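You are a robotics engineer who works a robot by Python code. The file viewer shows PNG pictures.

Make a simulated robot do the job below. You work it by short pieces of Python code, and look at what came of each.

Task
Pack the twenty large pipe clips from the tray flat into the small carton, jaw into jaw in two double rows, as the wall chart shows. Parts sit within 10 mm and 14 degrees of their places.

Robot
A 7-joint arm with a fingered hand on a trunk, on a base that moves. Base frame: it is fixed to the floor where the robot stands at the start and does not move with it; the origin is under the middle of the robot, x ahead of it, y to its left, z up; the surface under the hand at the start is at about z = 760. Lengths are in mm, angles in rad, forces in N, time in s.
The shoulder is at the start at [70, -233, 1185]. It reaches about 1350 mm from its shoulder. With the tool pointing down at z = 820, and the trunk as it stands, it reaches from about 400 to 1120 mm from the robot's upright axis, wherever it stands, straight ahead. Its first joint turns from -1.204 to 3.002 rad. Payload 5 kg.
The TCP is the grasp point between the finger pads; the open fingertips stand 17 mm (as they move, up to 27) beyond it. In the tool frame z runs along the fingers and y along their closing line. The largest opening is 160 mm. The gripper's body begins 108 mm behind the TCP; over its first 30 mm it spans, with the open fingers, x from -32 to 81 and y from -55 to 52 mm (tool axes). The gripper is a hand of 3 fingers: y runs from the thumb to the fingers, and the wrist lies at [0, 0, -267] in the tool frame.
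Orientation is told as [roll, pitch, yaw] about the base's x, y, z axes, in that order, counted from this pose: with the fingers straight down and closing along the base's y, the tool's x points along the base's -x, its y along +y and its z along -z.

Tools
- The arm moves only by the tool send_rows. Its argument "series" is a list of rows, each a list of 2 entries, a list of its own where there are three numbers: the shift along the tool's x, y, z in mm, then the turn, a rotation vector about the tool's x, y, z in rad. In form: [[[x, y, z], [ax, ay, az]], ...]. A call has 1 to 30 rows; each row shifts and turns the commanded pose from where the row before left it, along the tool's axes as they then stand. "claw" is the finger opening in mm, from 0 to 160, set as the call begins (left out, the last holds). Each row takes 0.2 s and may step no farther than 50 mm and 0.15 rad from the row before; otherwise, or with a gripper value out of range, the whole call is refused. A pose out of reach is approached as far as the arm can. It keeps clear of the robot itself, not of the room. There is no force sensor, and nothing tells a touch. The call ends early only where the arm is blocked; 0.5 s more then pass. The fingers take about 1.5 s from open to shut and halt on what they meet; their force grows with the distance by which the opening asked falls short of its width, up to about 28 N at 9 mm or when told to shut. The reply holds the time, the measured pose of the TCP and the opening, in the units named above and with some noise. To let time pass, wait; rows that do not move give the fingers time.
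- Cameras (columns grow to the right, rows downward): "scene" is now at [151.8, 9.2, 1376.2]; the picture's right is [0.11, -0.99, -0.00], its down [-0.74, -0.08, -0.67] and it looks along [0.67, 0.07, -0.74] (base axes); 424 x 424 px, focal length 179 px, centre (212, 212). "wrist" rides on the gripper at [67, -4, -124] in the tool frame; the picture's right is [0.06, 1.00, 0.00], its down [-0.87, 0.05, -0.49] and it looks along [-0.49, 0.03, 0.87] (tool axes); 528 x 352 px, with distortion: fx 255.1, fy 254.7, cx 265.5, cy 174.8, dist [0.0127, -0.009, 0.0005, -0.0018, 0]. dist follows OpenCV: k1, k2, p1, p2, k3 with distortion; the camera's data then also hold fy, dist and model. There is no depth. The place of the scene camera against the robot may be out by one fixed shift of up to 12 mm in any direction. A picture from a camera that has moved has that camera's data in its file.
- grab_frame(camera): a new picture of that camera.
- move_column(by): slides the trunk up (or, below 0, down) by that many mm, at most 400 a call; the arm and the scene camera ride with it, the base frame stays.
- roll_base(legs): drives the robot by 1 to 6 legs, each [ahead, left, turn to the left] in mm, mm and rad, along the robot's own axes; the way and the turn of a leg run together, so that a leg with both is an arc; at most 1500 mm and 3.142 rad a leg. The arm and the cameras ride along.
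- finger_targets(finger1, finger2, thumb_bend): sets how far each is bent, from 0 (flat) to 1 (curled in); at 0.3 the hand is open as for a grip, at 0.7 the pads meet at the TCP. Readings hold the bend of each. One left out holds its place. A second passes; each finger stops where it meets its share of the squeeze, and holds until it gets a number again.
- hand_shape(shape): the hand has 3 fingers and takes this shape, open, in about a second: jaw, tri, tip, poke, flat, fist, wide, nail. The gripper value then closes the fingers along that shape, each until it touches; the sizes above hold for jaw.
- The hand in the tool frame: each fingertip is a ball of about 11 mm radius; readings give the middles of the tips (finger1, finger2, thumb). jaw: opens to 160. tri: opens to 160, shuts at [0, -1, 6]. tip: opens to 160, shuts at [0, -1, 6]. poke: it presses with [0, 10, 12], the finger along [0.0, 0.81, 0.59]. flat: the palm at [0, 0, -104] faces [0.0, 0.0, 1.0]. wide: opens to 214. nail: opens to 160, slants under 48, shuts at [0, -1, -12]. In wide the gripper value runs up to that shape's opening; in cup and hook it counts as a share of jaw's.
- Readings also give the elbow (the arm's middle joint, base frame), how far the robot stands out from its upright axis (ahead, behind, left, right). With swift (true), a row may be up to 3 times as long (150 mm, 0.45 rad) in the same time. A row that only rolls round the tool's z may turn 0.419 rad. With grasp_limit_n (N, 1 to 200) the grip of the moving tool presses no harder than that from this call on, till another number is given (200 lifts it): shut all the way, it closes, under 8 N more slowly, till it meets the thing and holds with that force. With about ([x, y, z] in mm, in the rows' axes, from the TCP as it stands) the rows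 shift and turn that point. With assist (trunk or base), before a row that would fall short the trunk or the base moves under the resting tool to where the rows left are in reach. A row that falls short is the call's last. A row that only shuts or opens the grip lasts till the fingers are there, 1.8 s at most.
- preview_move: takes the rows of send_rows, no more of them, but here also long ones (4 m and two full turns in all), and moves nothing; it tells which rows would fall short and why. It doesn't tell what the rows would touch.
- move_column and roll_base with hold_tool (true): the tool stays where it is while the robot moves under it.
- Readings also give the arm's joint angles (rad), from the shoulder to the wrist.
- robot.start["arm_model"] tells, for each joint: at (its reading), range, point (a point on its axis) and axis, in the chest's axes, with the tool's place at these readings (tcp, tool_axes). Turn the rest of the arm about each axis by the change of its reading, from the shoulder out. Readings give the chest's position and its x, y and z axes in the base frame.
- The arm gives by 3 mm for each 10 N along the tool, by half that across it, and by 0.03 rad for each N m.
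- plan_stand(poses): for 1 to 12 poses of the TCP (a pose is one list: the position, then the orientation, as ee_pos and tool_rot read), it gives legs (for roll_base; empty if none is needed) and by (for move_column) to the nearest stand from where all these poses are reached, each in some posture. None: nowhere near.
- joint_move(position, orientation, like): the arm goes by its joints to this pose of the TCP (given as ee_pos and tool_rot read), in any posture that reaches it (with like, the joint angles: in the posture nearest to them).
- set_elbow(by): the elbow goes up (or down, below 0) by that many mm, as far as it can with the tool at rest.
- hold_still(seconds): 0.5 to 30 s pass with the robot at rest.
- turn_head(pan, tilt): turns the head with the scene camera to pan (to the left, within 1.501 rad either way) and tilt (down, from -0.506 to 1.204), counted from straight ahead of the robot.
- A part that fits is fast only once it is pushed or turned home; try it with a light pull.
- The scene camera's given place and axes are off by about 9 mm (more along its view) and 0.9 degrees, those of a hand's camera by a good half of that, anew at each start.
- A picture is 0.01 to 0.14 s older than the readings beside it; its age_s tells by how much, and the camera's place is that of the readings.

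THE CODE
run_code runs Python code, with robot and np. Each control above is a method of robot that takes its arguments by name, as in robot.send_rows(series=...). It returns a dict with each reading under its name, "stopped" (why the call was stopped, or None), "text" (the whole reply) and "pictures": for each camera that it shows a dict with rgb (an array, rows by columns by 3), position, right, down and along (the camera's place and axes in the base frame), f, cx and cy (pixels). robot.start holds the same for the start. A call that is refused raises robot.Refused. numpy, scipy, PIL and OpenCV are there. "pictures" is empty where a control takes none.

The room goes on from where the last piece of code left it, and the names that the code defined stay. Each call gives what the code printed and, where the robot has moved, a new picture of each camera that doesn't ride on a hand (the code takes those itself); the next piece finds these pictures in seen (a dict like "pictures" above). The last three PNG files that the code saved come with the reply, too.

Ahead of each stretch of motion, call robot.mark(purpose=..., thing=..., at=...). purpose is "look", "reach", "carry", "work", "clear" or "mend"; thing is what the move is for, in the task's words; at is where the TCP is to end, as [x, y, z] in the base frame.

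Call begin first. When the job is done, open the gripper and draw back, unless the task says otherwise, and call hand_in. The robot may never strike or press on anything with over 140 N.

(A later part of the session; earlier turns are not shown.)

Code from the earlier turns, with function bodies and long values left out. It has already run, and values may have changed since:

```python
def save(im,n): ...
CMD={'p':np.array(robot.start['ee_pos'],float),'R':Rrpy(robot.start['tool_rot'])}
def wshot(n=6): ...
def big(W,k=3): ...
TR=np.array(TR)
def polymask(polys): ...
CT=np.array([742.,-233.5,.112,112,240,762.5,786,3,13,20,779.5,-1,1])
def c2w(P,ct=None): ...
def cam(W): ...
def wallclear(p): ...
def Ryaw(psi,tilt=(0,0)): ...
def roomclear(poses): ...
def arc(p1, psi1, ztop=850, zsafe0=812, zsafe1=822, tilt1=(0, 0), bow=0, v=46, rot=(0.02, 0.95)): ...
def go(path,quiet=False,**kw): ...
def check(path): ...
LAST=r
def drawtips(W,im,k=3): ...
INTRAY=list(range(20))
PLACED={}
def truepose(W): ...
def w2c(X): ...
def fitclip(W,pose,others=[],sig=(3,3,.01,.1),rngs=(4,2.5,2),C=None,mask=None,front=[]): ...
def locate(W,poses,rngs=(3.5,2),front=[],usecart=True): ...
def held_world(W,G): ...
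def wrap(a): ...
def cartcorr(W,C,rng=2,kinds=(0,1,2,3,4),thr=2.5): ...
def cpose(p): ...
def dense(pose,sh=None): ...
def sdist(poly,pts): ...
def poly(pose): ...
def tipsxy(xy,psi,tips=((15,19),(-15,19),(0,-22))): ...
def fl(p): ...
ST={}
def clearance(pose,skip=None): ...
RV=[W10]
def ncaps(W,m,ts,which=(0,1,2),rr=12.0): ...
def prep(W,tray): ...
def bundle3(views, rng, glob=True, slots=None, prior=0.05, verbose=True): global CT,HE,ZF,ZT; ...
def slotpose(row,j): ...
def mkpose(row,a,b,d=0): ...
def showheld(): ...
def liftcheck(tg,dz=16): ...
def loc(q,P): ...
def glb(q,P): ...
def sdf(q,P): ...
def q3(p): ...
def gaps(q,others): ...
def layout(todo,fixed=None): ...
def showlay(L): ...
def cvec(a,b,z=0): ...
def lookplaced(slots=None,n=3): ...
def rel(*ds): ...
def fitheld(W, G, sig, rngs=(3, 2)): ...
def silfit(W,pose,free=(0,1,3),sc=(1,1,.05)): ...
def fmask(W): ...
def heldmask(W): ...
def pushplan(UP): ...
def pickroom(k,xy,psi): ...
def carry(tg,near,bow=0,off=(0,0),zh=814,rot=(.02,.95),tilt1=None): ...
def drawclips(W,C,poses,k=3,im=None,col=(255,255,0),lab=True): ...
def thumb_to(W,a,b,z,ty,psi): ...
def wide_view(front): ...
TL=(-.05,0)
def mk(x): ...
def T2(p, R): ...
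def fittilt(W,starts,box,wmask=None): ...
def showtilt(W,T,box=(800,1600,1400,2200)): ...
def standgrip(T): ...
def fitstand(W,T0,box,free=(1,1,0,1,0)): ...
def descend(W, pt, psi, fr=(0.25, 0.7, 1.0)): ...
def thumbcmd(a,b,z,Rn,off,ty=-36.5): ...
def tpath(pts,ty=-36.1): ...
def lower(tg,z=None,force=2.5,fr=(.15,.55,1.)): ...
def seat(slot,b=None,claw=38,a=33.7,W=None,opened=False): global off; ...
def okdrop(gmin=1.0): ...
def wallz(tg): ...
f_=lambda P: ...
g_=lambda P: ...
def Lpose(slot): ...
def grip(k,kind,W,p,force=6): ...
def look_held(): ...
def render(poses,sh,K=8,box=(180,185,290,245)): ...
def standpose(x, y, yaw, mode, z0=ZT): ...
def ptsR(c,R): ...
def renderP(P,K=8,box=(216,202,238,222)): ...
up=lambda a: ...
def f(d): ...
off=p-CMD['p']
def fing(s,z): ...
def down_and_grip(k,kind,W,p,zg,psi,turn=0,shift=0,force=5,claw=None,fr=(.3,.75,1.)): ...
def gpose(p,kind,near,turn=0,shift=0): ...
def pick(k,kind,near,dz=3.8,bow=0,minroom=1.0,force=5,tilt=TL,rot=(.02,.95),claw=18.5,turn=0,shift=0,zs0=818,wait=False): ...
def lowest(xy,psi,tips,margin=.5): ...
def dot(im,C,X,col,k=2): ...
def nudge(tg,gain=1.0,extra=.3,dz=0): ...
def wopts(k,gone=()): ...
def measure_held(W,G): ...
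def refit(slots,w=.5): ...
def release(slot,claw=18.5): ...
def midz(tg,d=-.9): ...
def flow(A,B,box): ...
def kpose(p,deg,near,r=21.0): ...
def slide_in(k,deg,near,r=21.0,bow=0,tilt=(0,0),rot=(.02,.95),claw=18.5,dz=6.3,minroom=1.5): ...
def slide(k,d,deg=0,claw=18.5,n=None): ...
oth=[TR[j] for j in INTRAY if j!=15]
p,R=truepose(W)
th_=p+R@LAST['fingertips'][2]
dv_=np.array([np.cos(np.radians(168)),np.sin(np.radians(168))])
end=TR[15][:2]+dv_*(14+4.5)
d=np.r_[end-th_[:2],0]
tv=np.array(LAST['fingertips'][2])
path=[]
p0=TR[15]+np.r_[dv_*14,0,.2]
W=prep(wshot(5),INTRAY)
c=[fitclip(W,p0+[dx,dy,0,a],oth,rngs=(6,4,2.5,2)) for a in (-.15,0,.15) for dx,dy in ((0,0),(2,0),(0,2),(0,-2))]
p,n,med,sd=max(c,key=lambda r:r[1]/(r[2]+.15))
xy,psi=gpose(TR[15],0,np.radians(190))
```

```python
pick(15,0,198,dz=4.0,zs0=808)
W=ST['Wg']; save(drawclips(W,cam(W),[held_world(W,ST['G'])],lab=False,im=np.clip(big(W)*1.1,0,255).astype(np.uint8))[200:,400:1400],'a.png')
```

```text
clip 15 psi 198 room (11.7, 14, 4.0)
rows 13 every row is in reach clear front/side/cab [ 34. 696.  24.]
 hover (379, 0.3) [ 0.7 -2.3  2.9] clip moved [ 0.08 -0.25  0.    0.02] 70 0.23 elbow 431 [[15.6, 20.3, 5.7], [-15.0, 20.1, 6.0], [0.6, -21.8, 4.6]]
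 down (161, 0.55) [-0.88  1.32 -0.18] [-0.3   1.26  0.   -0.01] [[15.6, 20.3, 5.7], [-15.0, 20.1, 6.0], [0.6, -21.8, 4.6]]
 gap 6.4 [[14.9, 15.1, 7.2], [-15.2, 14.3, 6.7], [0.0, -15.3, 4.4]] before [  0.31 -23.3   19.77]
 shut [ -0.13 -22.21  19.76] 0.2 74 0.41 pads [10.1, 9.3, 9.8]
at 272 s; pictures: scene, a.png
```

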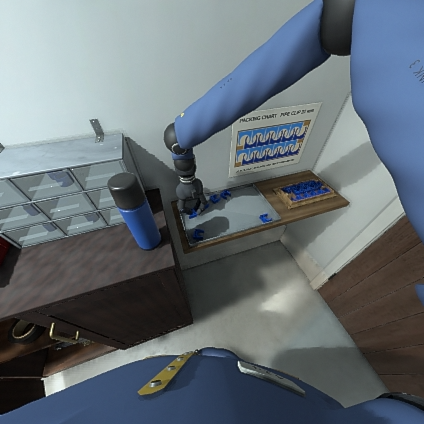

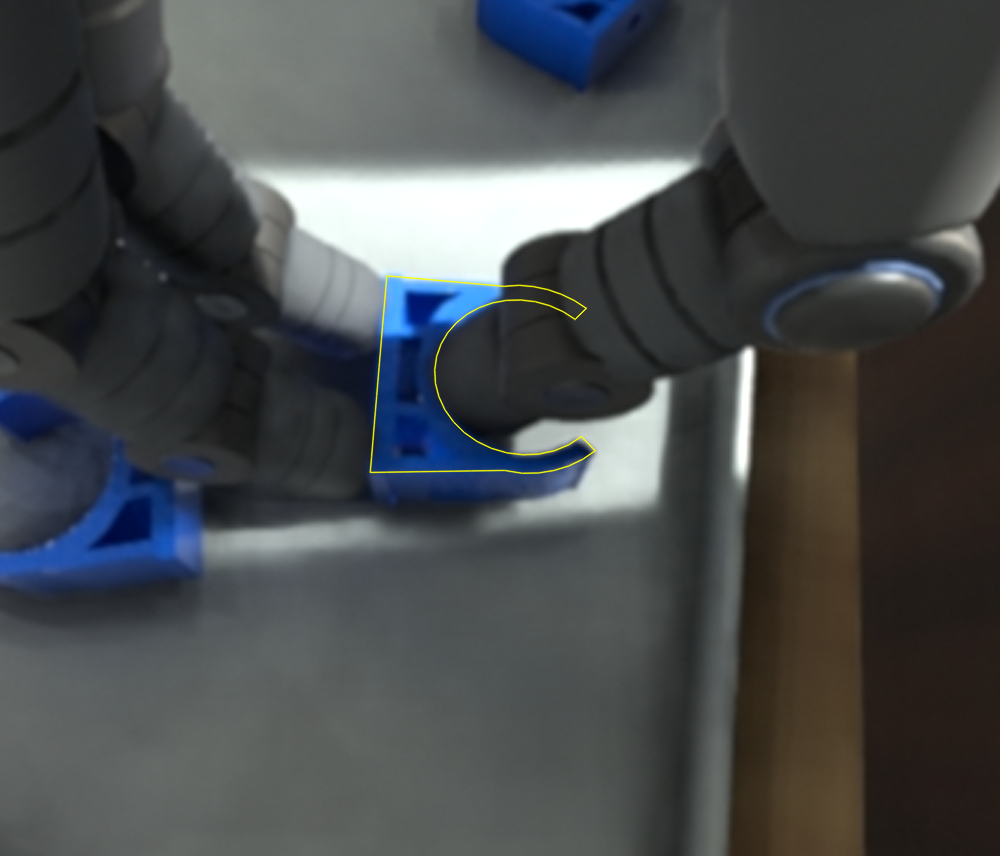

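```python
tg=mkpose(2,26.0,77.8); print(clearance(tg)); W=carry(tg,97,off=(0.2,-1.5),zh=808,bow=15); print('err',(cpose(ST['h'])-cpose(tg)).round(2),clearance(ST['h']),LAST['fingertips']); refit([(2,3)],.6); showheld()
```

```text
{'block': 1.5, (1, 0): 2.7, (1, 1): 3.0, (2, 3): 2.7}
rows 15 every row is in reach clear front/side/cab [ 33. 185.  25.]
held [  0.01 -22.11  19.55] yaw 0.01 tilt [ 0.005 -0.006] n 85 0.16 | free [  0.3 -22.1  19.1] [-0.003 -0.007] 0.14
 view (450, 0.27) [-2.2 -0.2  1.6 -0.3  0.3 -0.8] held at [26.53 77.87  0.01] z 792.6 tool-cmd [0.1 1.8 2.8] gap 6.5 elbow 140
err [0.53 0.07 0.01] {'block': 1.4, (1, 0): 2.3, (1, 1): 2.7, (2, 3): 2.8} [[14.9, 15.1, 7.2], [-15.2, 14.3, 6.7], [0.0, -15.3, 4.4]]
  refit (2, 3) [0.01 0.02 0.11] 95 0.14
at 276 s; pictures: scene, a.png
```

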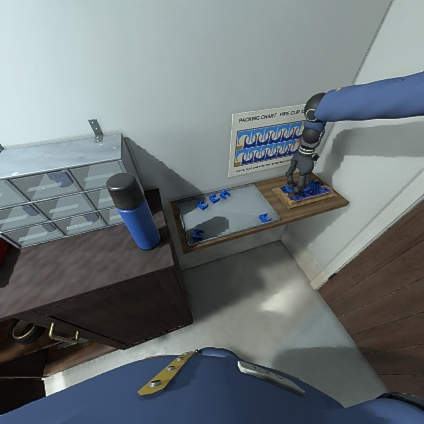

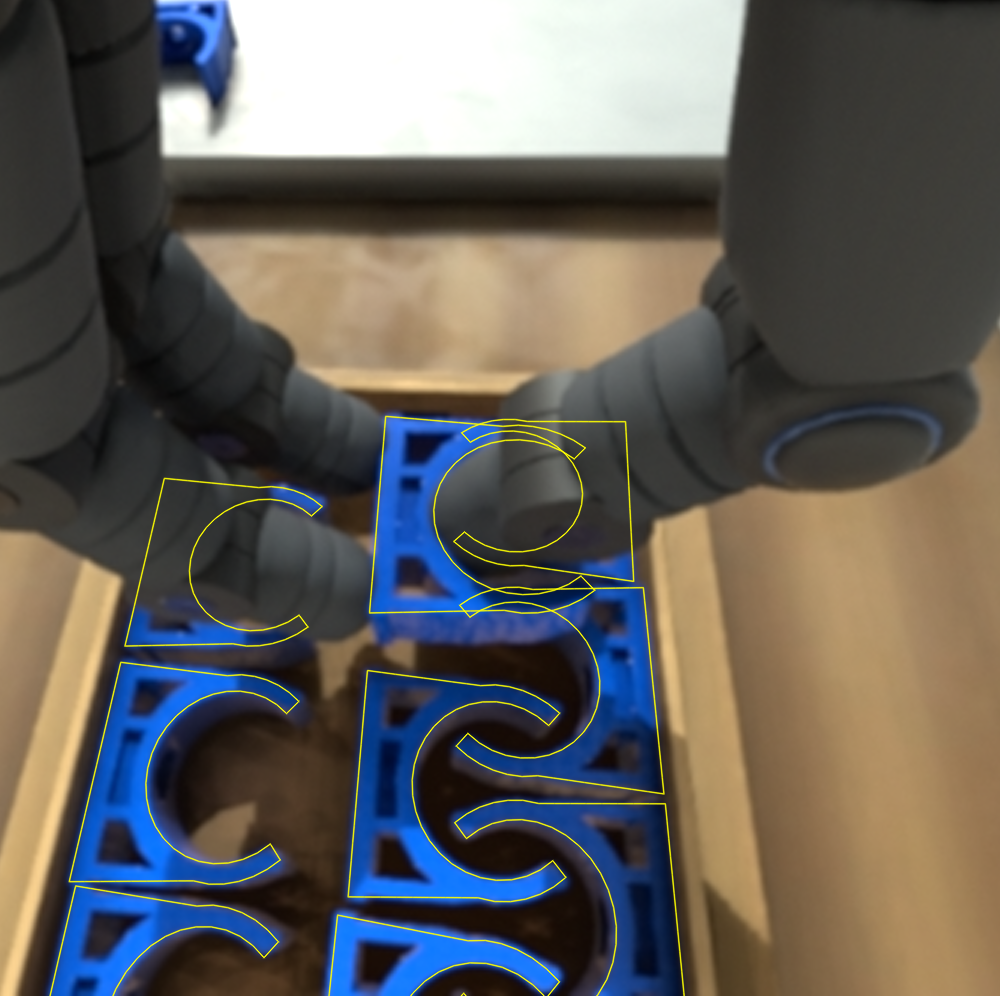

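```python
tg=mkpose(2,26.0,77.4); lower(tg,z=803.6,fr=(.35,1.))
if okdrop(1.2): release((2,4)); print(LAST['fingertips'])
```

```text
held [ -0.1  -22.39  20.08] yaw -0.06 tilt [ 0.005 -0.003] n 76 0.17 | free [ -0.1 -22.4  20.2] [ 0.002 -0.002] 0.19
 view (437, 0.29) [-0.8  0.4  0.2 -0.3  0.3 -0.7] held at [26.15 78.25  0.09] z 783.5 tool-cmd [-0.1  2.5  3.9] gap 5.6 elbow 137
 target [26.  77.4  0. ] err [0.15 0.85 0.09] tool z 804.6 of 803.6 {'block': 1.1, (1, 0): 2.8, (1, 1): 2.5, (2, 3): 3.1} [[15.4, 14.7, 6.5], [-14.0, 14.7, 7.2], [0.0, -15.3, 4.4]]
NOT RELEASED {'block': 1.1, (1, 0): 2.8, (1, 1): 2.5, (2, 3): 3.1} (0.17, np.float64(0.0018487830301834498))
at 277 s; pictures: scene, a.png
```

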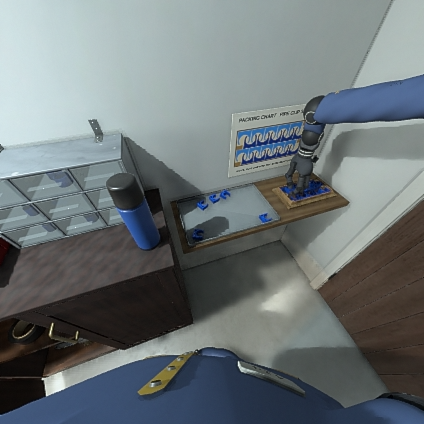

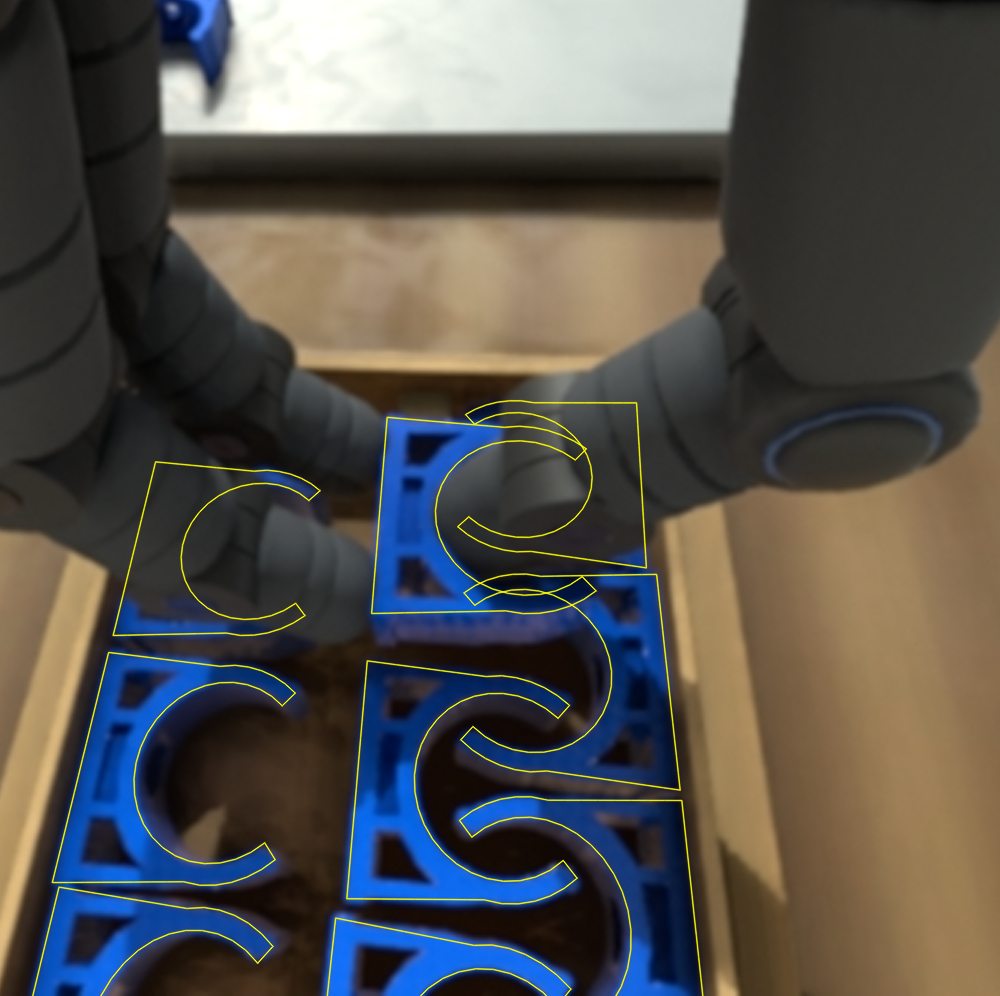

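```python
nudge(mkpose(2,26.15,77.4),dz=-.9)
if okdrop(1.2): release((2,4)); print(LAST['fingertips'])
```

```text
held [ -0.11 -22.43  20.44] yaw 0.11 tilt [ 0.006 -0.   ] n 82 0.17 | free [ -0.1 -22.4  20.6] [0.003 0.003] 0.15
 view (437, 0.3) [ 0.2  0.7 -0.1 -0.3  0.4 -1. ] held at [25.95 76.68 -0.09] z 782.3 tool-cmd [-0.3  2.1  3.9] gap 4.9 elbow 137
 err [-0.2  -0.72 -0.09] {'block': 2.6, (1, 0): 2.1, (1, 1): 4.0, (2, 3): 1.6} (0.17, np.float64(0.003168102555976215))
landed (2, 4) [22.73 77.15  0.1 ] 77 0.19 shift [-3.22  0.47  0.2 ] free dz,tilt 0.5 [0.004 0.01 ] 0.12 {'block': 2.3, (1, 0): 4.3, (1, 1): 5.2, (2, 3): 1.9}
   nb (1, 1) [-0.1  0.   0.1] 79 0.24
   nb (2, 3) [0. 0. 0.] 96 0.19
[[15.6, 19.9, 7.1], [-15.6, 19.9, 7.3], [0.1, -21.4, 4.5]]
at 279 s; pictures: scene, a.png
```

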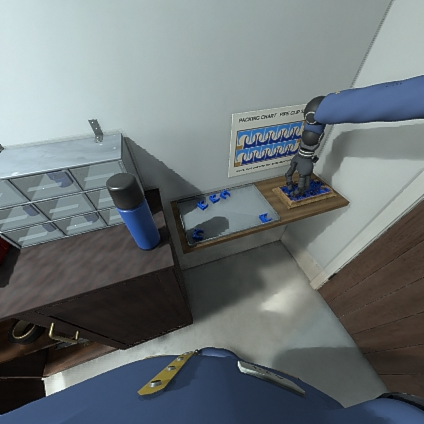

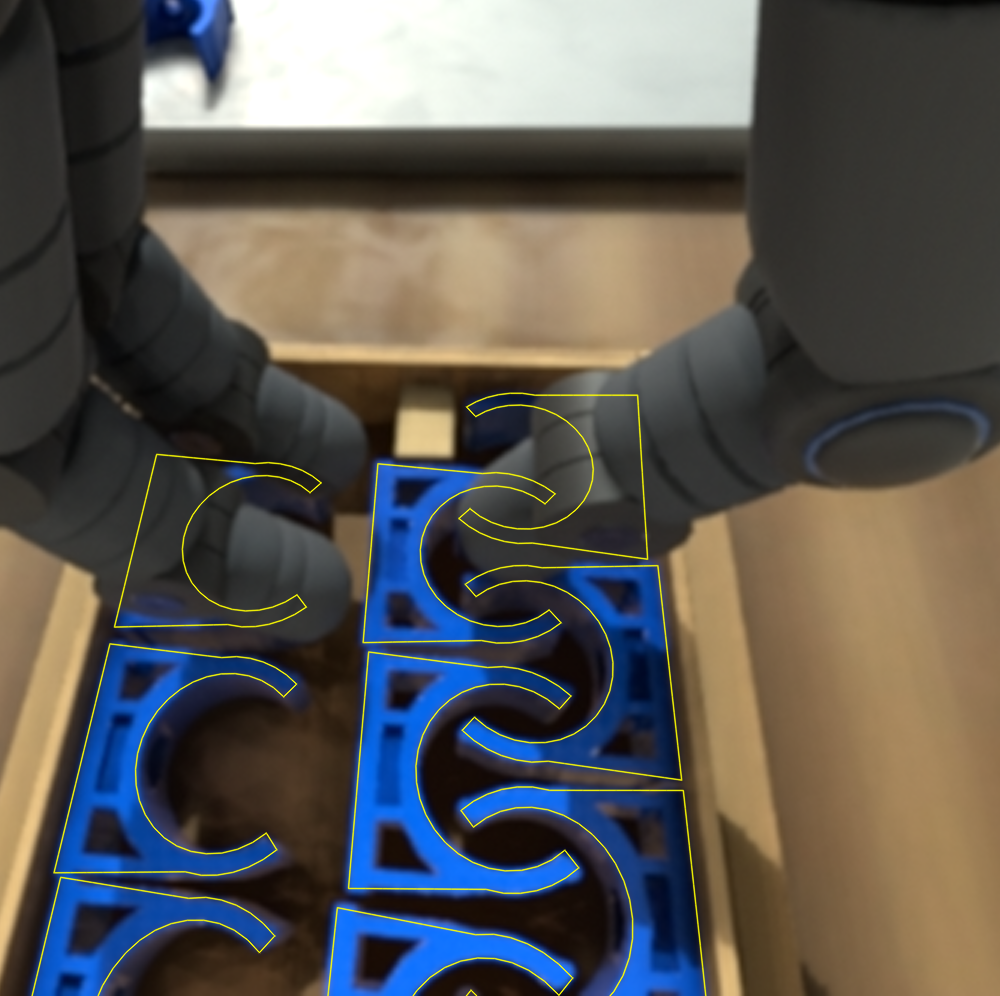

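```python
def amax(slot,b):
    oth=[q3(p) for s,p in PLACED.items() if s[0]==1]
    for a in np.arange(26,32,.1):
        if gaps(q3(mkpose(2,a,b)),oth)[6:].min()<.05: return round(a,1)
for j in range(1,5): b=cpose(PLACED[(2,j)])[1]; print(j,cpose(PLACED[(2,j)]).round(1),amax((2,j),b),cpose(PLACED[(4,j)]).round(1))
psi=CT[2]-np.pi/2; Rn=Ryaw(psi,TL); ph=c2w([-21,-54.4,801.5])-Rn@[0,-49,6]-[.5,2.3,2.5]
path=arc(ph,psi,ztop=828,zsafe0=818,zsafe1=816,tilt1=TL); assert check(path)
robot.mark(purpose='reach',thing='pipe clips of the second row in the small carton',at=fl(ph)); go(path[:2],quiet=True) if False else None
go(path,quiet=True,claw=74) if (truepose(ST['Wr'])[0][2]>803) else None
W=prep(wshot(4),INTRAY); W['fm']=fmask(W); print(LAST['fingertips'],int(wallclear(LAST['elbow'])-90)); save(drawtips(W,drawclips(W,cam(W),list(PLACED.values()),lab=False)),'a.png')
```

```text
1 [ 22.1 -54.7   0. ] 30.0 [-27.8 -54.3  -2.1]
2 [ 21.6 -11.2  -1.4] 29.4 [-27.4  -9.3   0.1]
3 [23.9 33.7 -0.3] 30.6 [-28.9  32.8   0.3]
4 [22.7 77.2  0.1] 28.7 [-29.   77.7   0.3]
rows 24 every row is in reach clear front/side/cab [ 66. 100. 558.]
[[15.0, 47.7, 7.3], [-15.6, 46.9, 6.1], [-0.1, -49.5, 4.4]] 105
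at 284 s; pictures: scene, a.png
```

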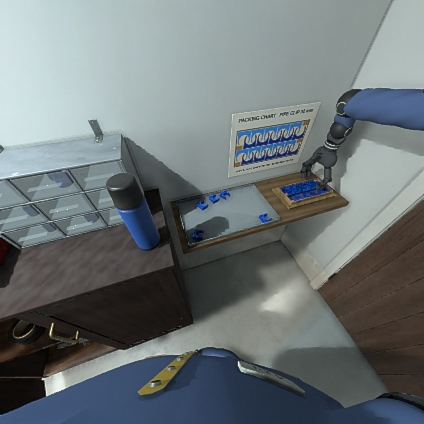

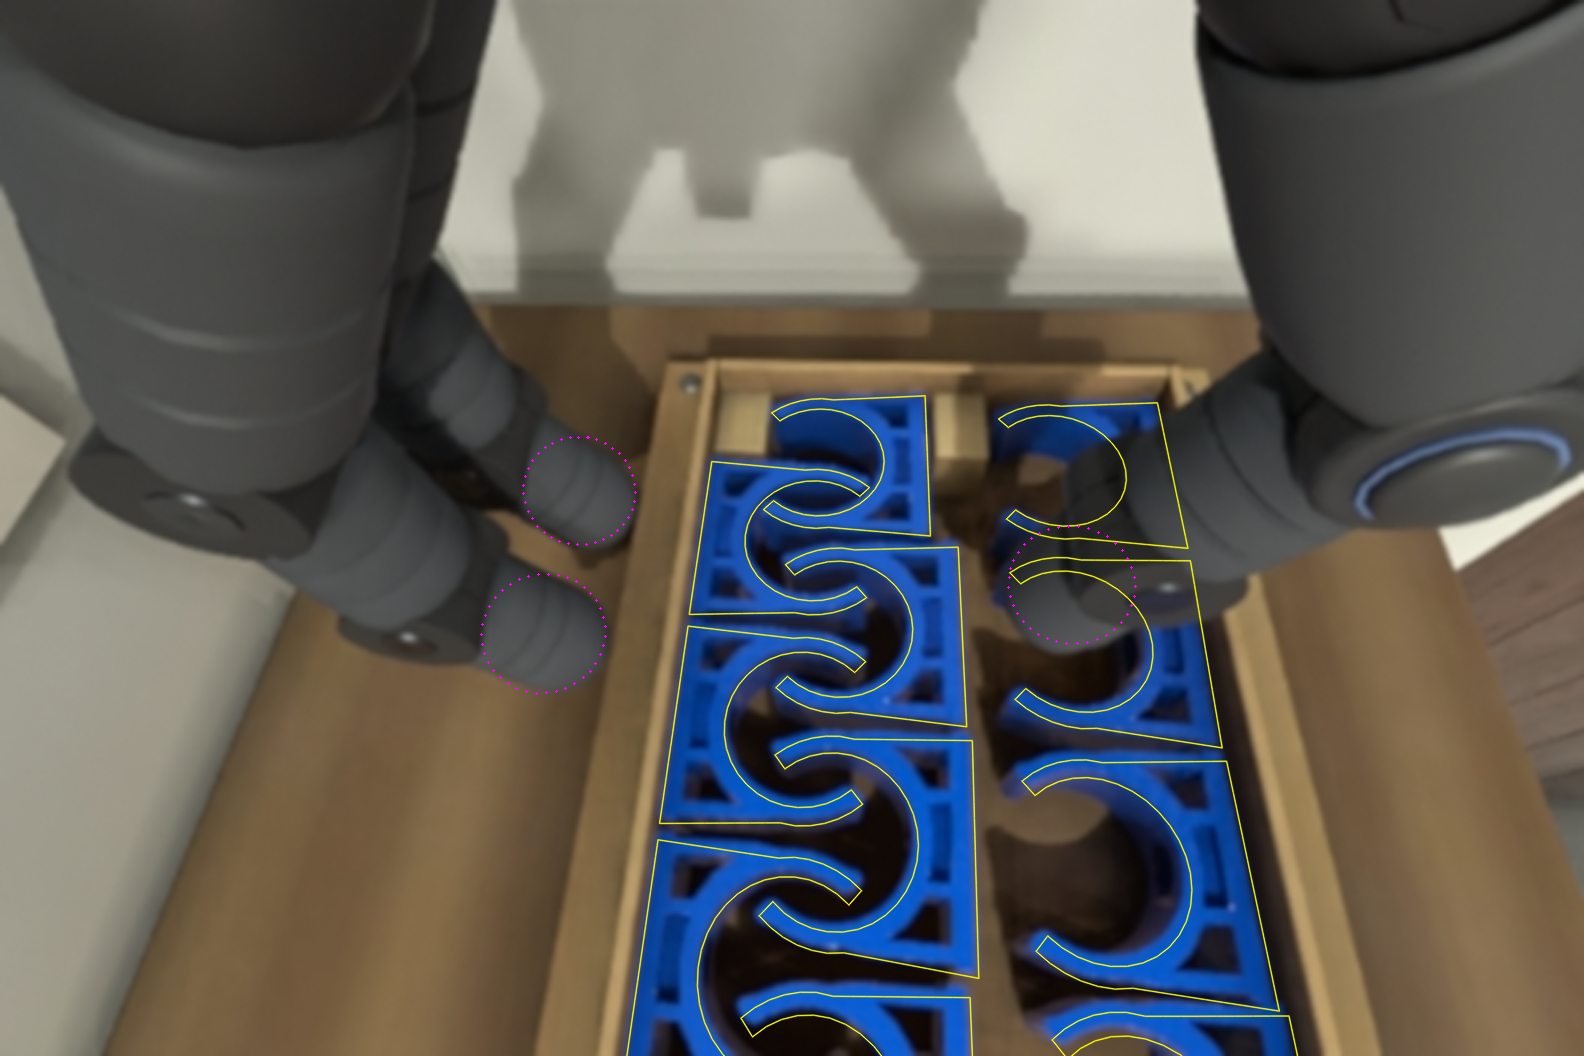

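```python
WM=polymask([[(0,0),(500,0),(440,250),(650,450),(620,710),(330,670),(0,420)],[(1584,0),(1180,0),(1240,330),(1050,450),(995,570),(1030,665),(1140,665),(1584,540)]])
def wlook(slots=(),n=4):
    W=prep(wshot(n),INTRAY); W['fm']=WM.copy(); q=locate(W,[p for s,p in PLACED.items() if s not in slots],front=[PLACED[s] for s in slots])
    for s in slots:
        oth=[v for t,v in PLACED.items() if t!=s]; c=[fitclip(W,PLACED[s]+np.r_[cvec(d,0),0],oth,rngs=(4,2.5,2)) for d in (0,-2.5)]; p,n_,med,sd=max(c,key=lambda r:r[1]/(r[2]+.15)); PLACED[s]=p; print(s,cpose(p).round(2),n_,med,clearance(p,s))
    p,R=truepose(W); print(' view',q,'thumb',w2c(p+R@[0,-49.2,5]).round(1),'tool-cmd',(p-CMD['p']).round(1)); ST['W']=W; return W
def push2(j,at,nxt=None):
    global off
    W=ST['W']; p,R=truepose(W); off=p-CMD['p']+(R-CMD['R'])@[0,-49.2,5]; c=cpose(PLACED[(2,j)]); b4=cpose(PLACED[(4,j)])[1]; a0=c[0]-26.55-13; ae=at-26.55-10.9; b1=.5*(b4+c[1])
    pts=[(a0-1,b4,793),(a0,b4,786.5),(a0+2,b4,784.7),(a0+5.5,b1,783.7),(ae,b1,783.5),(ae,b1,783.5),(ae-2,b1,787),(ae-3,b1,802)]
    if nxt is not None: bn=cpose(PLACED[(4,nxt)])[1]; pts+=[(ae-6,b1+.45*(bn-b1),806),(-18,bn-4,804),(-18,bn,801.5)]
    path=tpath(pts,-49.2); assert check(path); robot.mark(purpose='work',thing='pipe clip of the second row in the small carton',at=fl(path[4][0])); go(path,quiet=True)
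    PLACED[(2,j)]=mkpose(2,at,c[1]); W=wlook([(2,j)]); q,n,med,sd=fitclip(W,PLACED[(4,j)],[v for t,v in PLACED.items() if t!=(4,j)]); print('   near-row mate',(cpose(q)-cpose(PLACED[(4,j)])).round(2),n,med)
    save(drawclips(W,cam(W),list(PLACED.values()),lab=False,im=np.clip(big(W)*1.25,0,255).astype(np.uint8))[200:,450:1450],'a.png')
W=wlook(); push2(1,29.7,2)
```

```text
view (870, 0.23) thumb [-20.9 -53.6 804.2] tool-cmd [0.7 3.1 4.1]
rows 11 every row is in reach clear front/side/cab [ 58.  99. 657.]
(2, 1) [ 30.94 -54.57  -0.28] 91 0.13 {(1, 3): -0.7, (1, 4): -0.5, (2, 0): 3.1, (2, 2): 3.0}
 view (995, 0.23) thumb [-17.5 -10.  801. ] tool-cmd [1.3 2.6 3.5]
   near-row mate [ 0.39 -0.01  0.49] 29 0.17
at 286 s; pictures: scene, a.png
```

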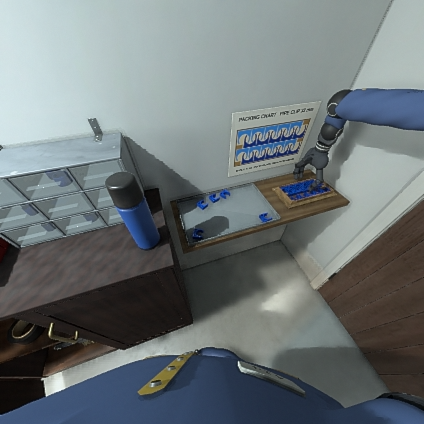

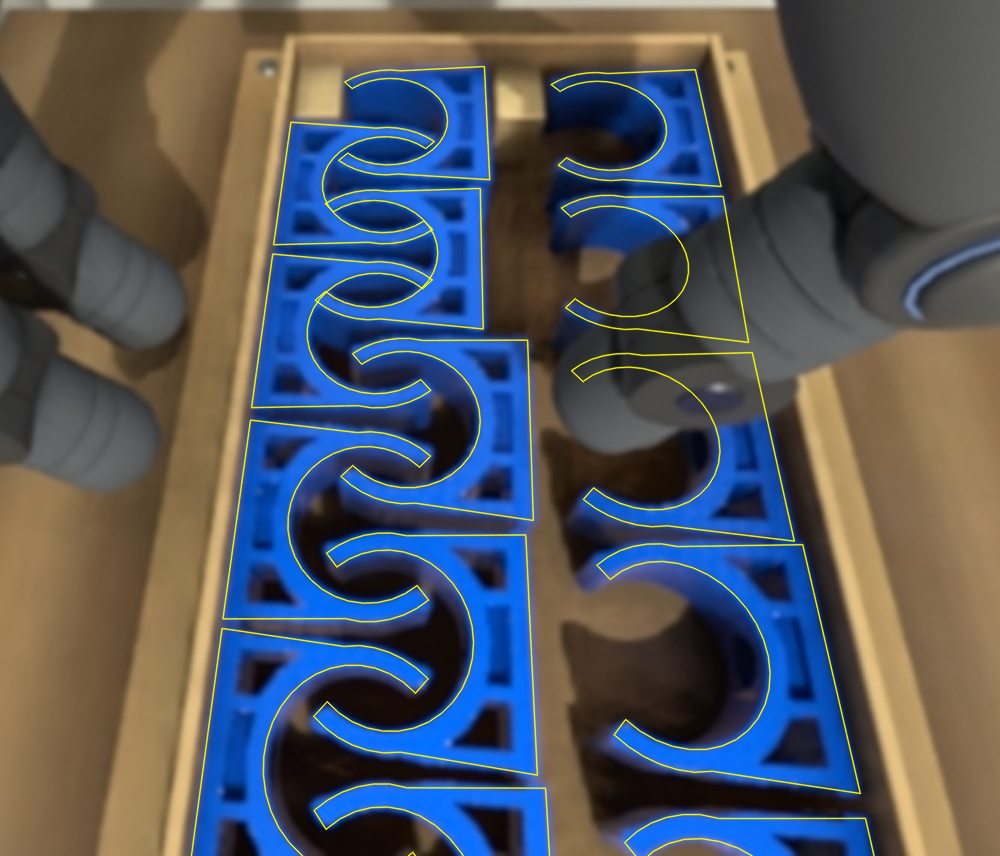

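```python
push2(2,29.0,3); c=cpose(PLACED[(2,2)]); assert 28<c[0]<31.5
push2(3,29.6,4); c=cpose(PLACED[(2,3)]); assert 28<c[0]<32
push2(4,28.0,None)
```

```text
rows 11 every row is in reach clear front/side/cab [ 59. 144. 615.]
(2, 2) [ 29.14 -11.37  -0.16] 91 0.09 {(1, 2): 0.2, (1, 3): 1.6, (2, 1): 1.9, (2, 3): 4.1}
 view (1238, 0.24) thumb [-18.3  33.5 802.5] tool-cmd [0.9 3.3 4.5]
   near-row mate [ 0.47 -0.36  0.7 ] 28 0.19
rows 11 every row is in reach clear front/side/cab [ 58. 186. 570.]
(2, 3) [30.58 33.91  0.38] 91 0.13 {(1, 1): 0.2, (1, 2): -0.2, (2, 2): 3.7, (2, 4): 2.5}
 view (1234, 0.25) thumb [-17.7  78.1 800.6] tool-cmd [1.2 3.6 3.5]
   near-row mate [ 0.75 -0.08  0.03] 28 0.2
rows 8 every row is in reach clear front/side/cab [ 60. 230. 571.]
(2, 4) [28.21 77.03  0.28] 99 0.13 {'block': 2.4, (1, 0): 0.4, (1, 1): 2.0, (2, 3): 1.9}
 view (1230, 0.26) thumb [-13.   78.4 801.7] tool-cmd [0.5 4.5 3.2]
   near-row mate [0.56 0.01 0.25] 59 0.23
at 293 s; pictures: scene, a.png
```

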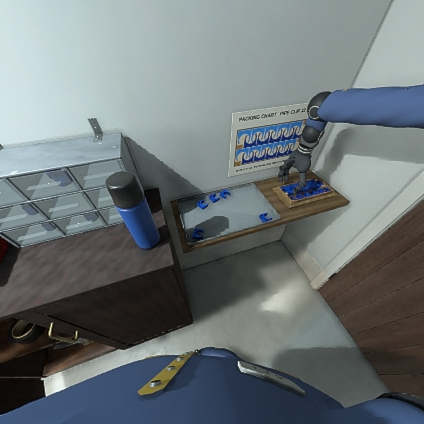

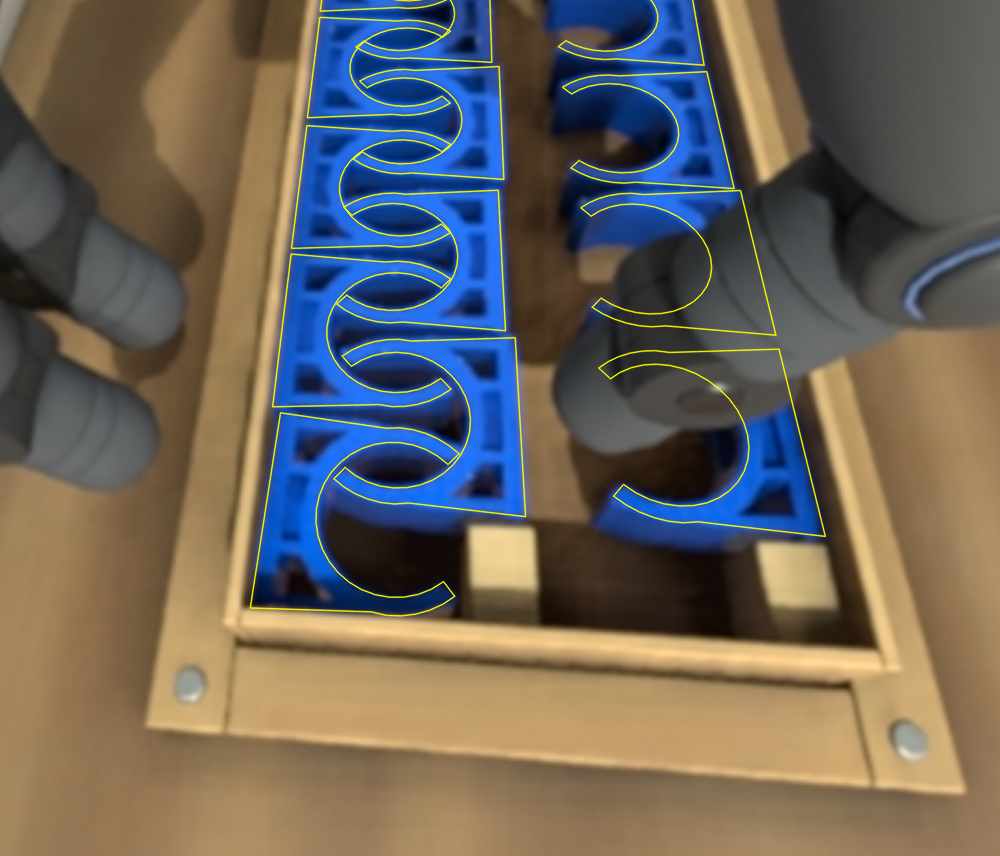

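```python
views=RV[-9:]+[ST['W']]; r4=[(4,j) for j in range(5)]; est={s:[] for s in r4}
for Wv in views:
    for s in r4:
        q,n,med,sd=fitclip(Wv,PLACED[s],[PLACED[t] for t in r4 if t!=s],rngs=(3,2))
        if n>40 and med<.3: est[s].append((n,q))
for s in r4:
    E=np.array([cpose(q) for n,q in est[s]]); w=np.array([n for n,q in est[s]],float)**2; print(s,cpose(PLACED[s]).round(2),'->',(w@E/w.sum()).round(2),E.std(0).round(2),[n for n,q in est[s]])
    PLACED[s]=w@np.array([q for n,q in est[s]])/w.sum()
todo=[(3,j) for j in range(5)]; L=layout(todo); showlay(L)
def room3(q):
    oth={s:q3(p) for s,p in PLACED.items()}; return clearance(mkpose(3,*q))
for s in todo:
    q=L[s][0]; print(s,[ (a,clearance(mkpose(3,a,q[1],np.degrees(wrap(2*q[2])/2)))) for a in (-27.5,-26.5)])
```

```text
(4, 0) [-28.61 -97.86  -0.06] -> [-28.35 -97.76   0.01] [0.16 0.1  0.72] [47, 43, 42, 105, 44, 78]
(4, 1) [-27.8  -54.26  -2.12] -> [-27.61 -54.07  -2.06] [0.14 0.11 0.35] [46, 50, 110, 106, 47, 98]
(4, 2) [-27.36  -9.3    0.07] -> [-27.14  -9.57   0.25] [0.12 0.08 0.27] [43, 109, 58, 62, 108, 43, 100]
(4, 3) [-28.88  32.79   0.25] -> [-28.56  32.75   0.15] [0.05 0.09 0.13] [45, 109, 62, 73, 105]
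(4, 4) [-29.    77.74   0.26] -> [-28.58  77.71  -0.03] [0.1  0.09 0.23] [116, 59, 91, 82, 70, 59]
(3, 0) [-28.1  97.5] -0.0 min gap 1.6
(3, 1) [-26.8  54.6] -0.1 min gap 1.6
(3, 2) [-26.4  11. ] 0.1 min gap 2.0
(3, 3) [-25.8 -32.3] -0.2 min gap 1.7
(3, 4) [-26.7 -76.1] -0.9 min gap 2.0
(3, 0) [(-27.5, {'wall': 1.9, 'block': 1.3, (4, 4): 3.1, (2, 4): 2.5}), (-26.5, {'wall': 1.9, 'block': 0.3, (4, 4): 4.0, (2, 4): 1.5})]
(3, 1) [(-27.5, {(4, 3): 2.2, (4, 4): 1.4, (2, 3): 4.8, (2, 4): 2.6}), (-26.5, {(4, 3): 3.0, (4, 4): 2.0, (2, 3): 3.8, (2, 4): 1.6})]
(3, 2) [(-27.5, {(4, 2): 1.5, (4, 3): 2.2, (2, 2): 3.5, (2, 3): 5.0}), (-26.5, {(4, 2): 2.4, (4, 3): 3.0, (2, 2): 2.5, (2, 3): 4.0})]
(3, 3) [(-27.5, {(4, 1): 0.7, (4, 2): 0.4, (2, 1): 5.4, (2, 2): 3.5}), (-26.5, {(4, 1): 1.6, (4, 2): 1.2, (2, 1): 4.4, (2, 2): 2.5})]
(3, 4) [(-27.5, {'block': 2.8, (4, 1): 1.6, (4, 0): 1.8, (2, 0): 2.8, (2, 1): 5.0}), (-26.5, {'block': 2.8, (4, 1): 2.4, (4, 0): 2.6, (2, 0): 1.8, (2, 1): 4.0})]
at 293 s; pictures: none, as the robot has not moved
```

```python
pick(14,0,31,dz=4.0,bow=10)
tg=mkpose(3,-28.5,97.4); print(clearance(tg)); W=carry(tg,-83,off=(-1.2,-2.6),zh=811); print('err',(cpose(ST['h'])-cpose(tg)).round(2),clearance(ST['h']),LAST['fingertips']); showheld()
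```

```text
clip 14 psi 31 room (33.8, 16, 4.0)
rows 16 every row is in reach clear front/side/cab [ 41. 235.  75.]
 hover (236, 0.31) [ 0.3 -1.   2.4] clip moved [-0.08  0.24 -0.    0.  ] 63 0.4 elbow 340 [[14.7, 20.8, 5.9], [-15.1, 20.1, 5.8], [0.4, -21.0, 5.0]]
 down (153, 0.32) [-0.31  0.12  1.11] [-0.09 -0.05  0.   -0.  ] [[14.7, 20.8, 5.9], [-15.1, 20.1, 5.8], [0.4, -21.0, 5.0]]
 down (127, 0.4) [0.05 0.59 0.55] [-0.37  0.38  0.   -0.01] [[14.7, 20.8, 5.9], [-15.1, 20.1, 5.8], [0.4, -21.0, 5.0]]
 gap 9.0 [[14.8, 14.4, 6.1], [-15.7, 14.3, 6.1], [-0.5, -15.9, 4.9]] before [  0.43 -23.56  20.46]
 shut [  0.22 -23.    20.44] 0.3 63 0.24 pads [10.1, 10.2, 9.4]
{'wall': 2.0, 'block': 1.6, (4, 4): 2.3, (2, 4): 3.5}
rows 16 every row is in reach clear front/side/cab [ 41. 251.  72.]
held [  0.39 -22.85  19.75] yaw 0.13 tilt [0.01 0.01] n 79 0.21 | free [  0.9 -22.9  18.8] [0.006 0.005] 0.15
 view (872, 0.19) [ 0.4 -0.4  0.6 -0.6  0.   0. ] held at [-27.93  96.94   0.25] z 794.1 tool-cmd [1.3 2.2 3.9] gap 8.0 elbow 104
err [ 0.57 -0.46  0.25] {'wall': 2.3, 'block': 1.8, (4, 4): 3.0, (2, 4): 2.9} [[14.8, 14.4, 6.1], [-15.7, 14.3, 6.1], [-0.5, -15.9, 4.9]]
at 304 s; pictures: scene, a.png
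```

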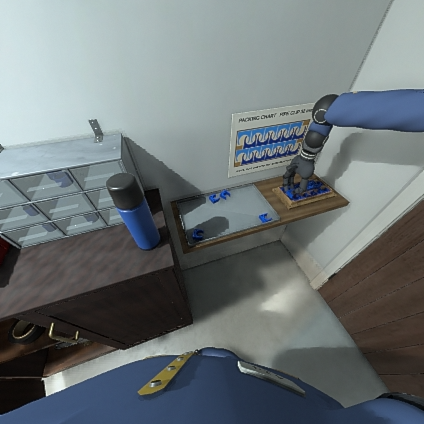

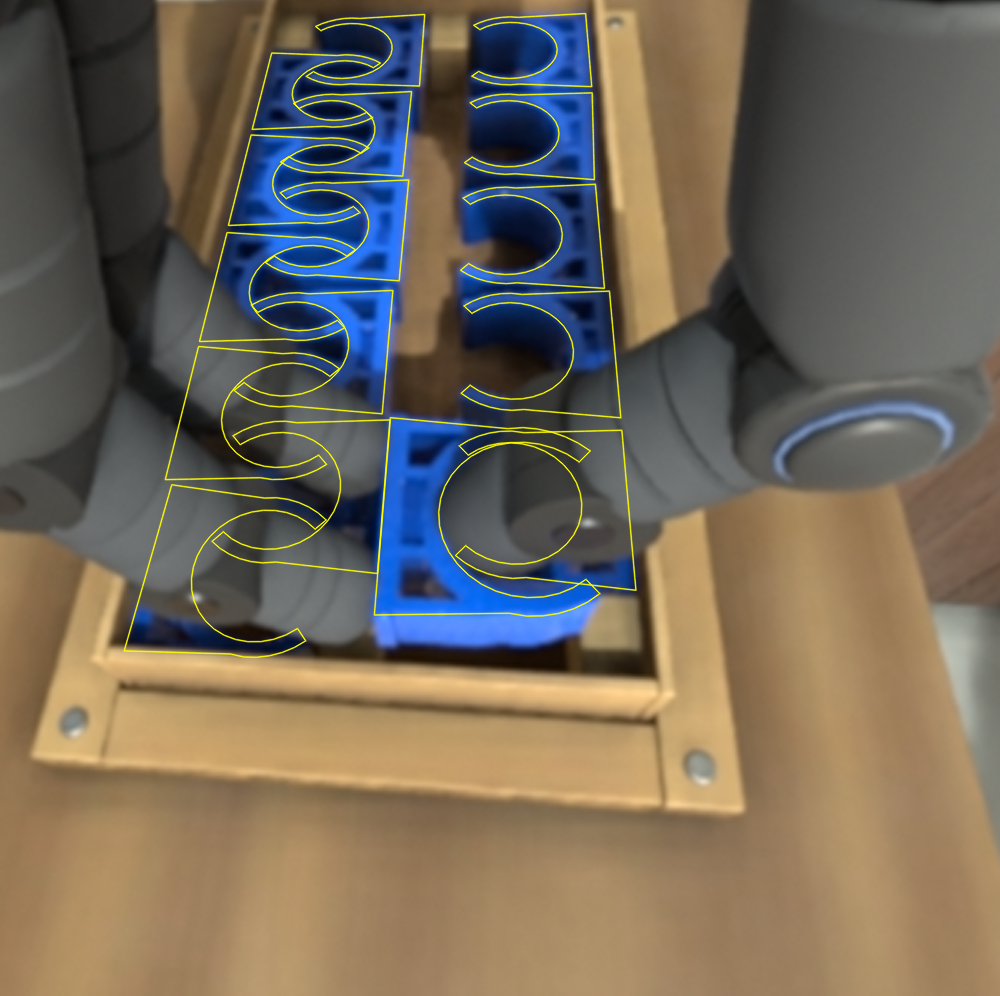

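```python
lower(mkpose(3,-28.6,96.9),z=803.2,fr=(.25,.7,1.)); showheld()
```

```text
held [  0.19 -23.05  20.12] yaw -0.32 tilt [-0.    -0.002] n 66 0.22 | free [  1.  -23.1  19. ] [-0.023 -0.005] 0.16
 view (908, 0.18) [ 1.5 -0.4  0.3  0.4  0.2 -0.3] held at [-28.84  97.65   0.23] z 781.5 tool-cmd [1.  3.1 3.5] gap 7.1 elbow 100
 target [-28.6  96.9   0. ] err [-0.24  0.75  0.23] tool z 802.8 of 803.2 {'wall': 1.6, 'block': 1.2, (4, 4): 1.8, (2, 4): 3.8} [[14.8, 14.4, 6.1], [-14.9, 14.1, 7.5], [-0.5, -15.9, 4.9]]
at 305 s; pictures: scene, a.png
```

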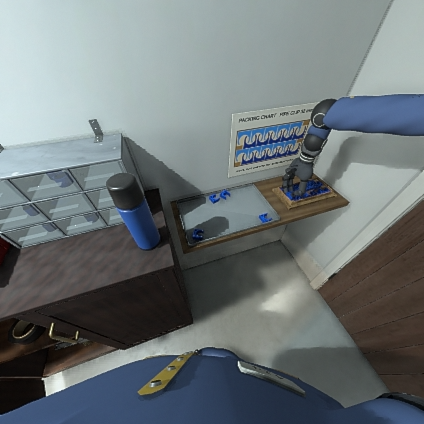

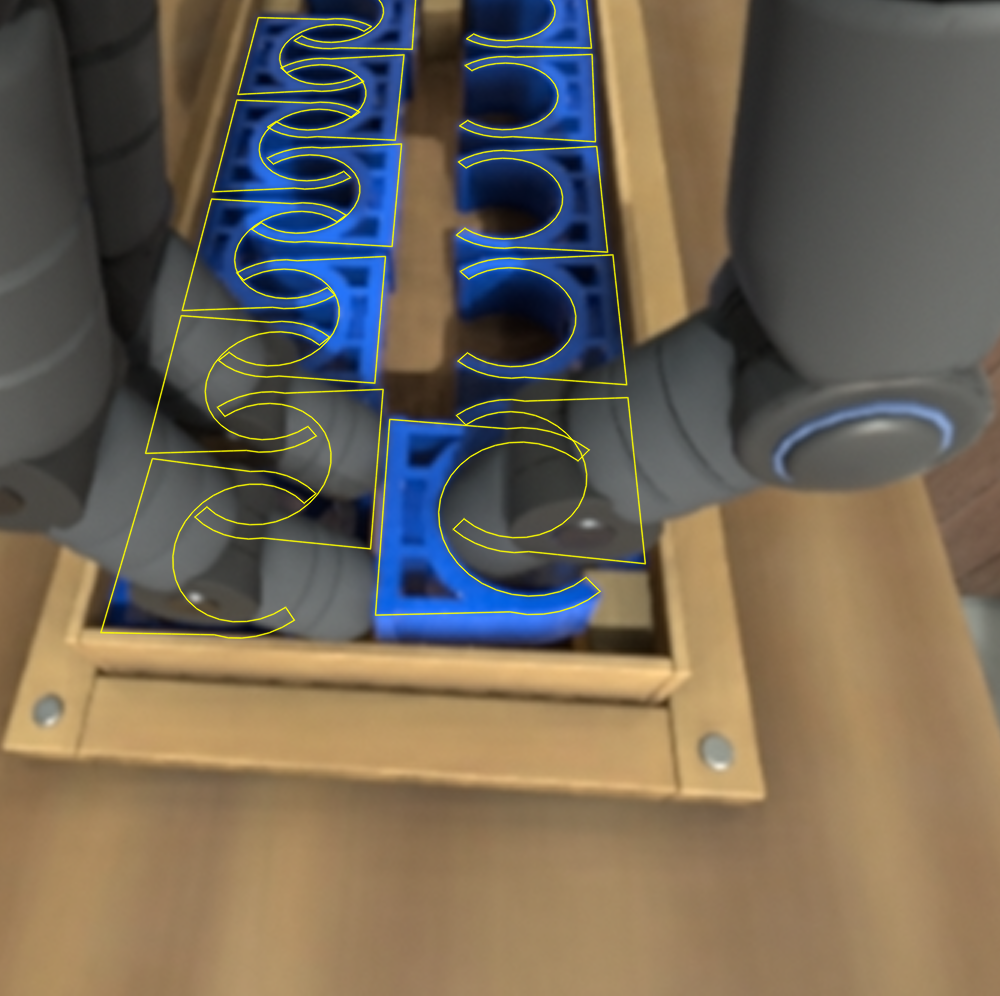

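```python
if okdrop(1.0): print(release((3,0)),LAST['fingertips'])
```

```text
landed (3, 0) [-33.07  95.59  -2.58] 43 0.29 shift [-4.23 -2.06 -2.81] free dz,tilt 1.4 [-0.047  0.176] 0.24 {'wall': 5.0, 'block': -2.3, (4, 4): -2.4}
True [[15.4, 18.4, 5.4], [-14.9, 20.7, 6.5], [-0.3, -22.4, 4.8]]
at 306 s; pictures: scene, a.png
```

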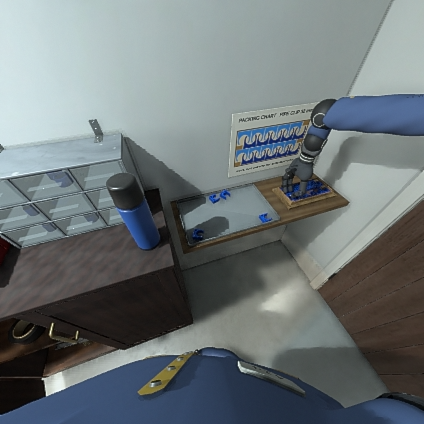

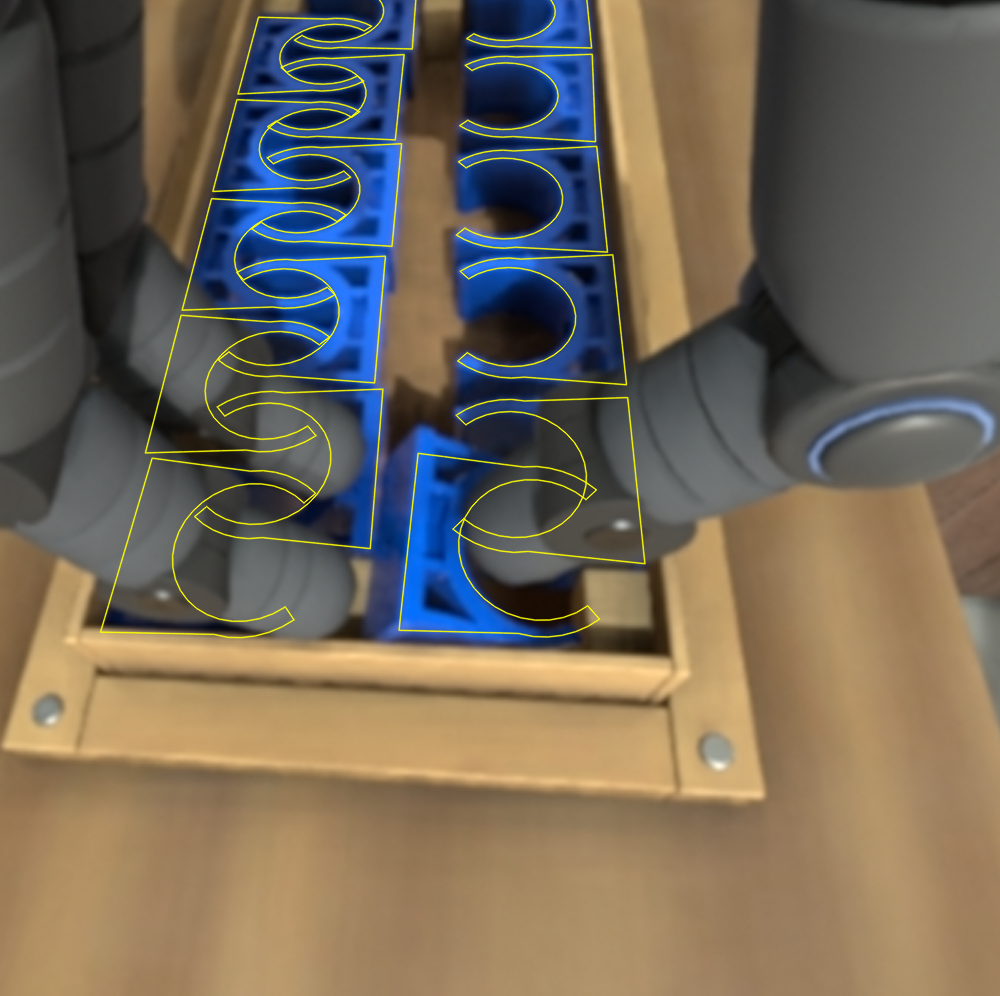

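```python
del PLACED[(3,0)]; W=prep(wshot(10),INTRAY); W['dv']=ST['Wr']['dv'].copy(); print(locate(W,list(PLACED.values()),front=[mkpose(3,-29,96)+[0,0,12,0]]))
im=np.clip(big(W,8)*1.35,0,255).astype(np.uint8); save(im[1150:2000,1850:2850],'a.png'); Wt=W
```

```text
(947, 0.18)
at 306 s; pictures: a.png
```

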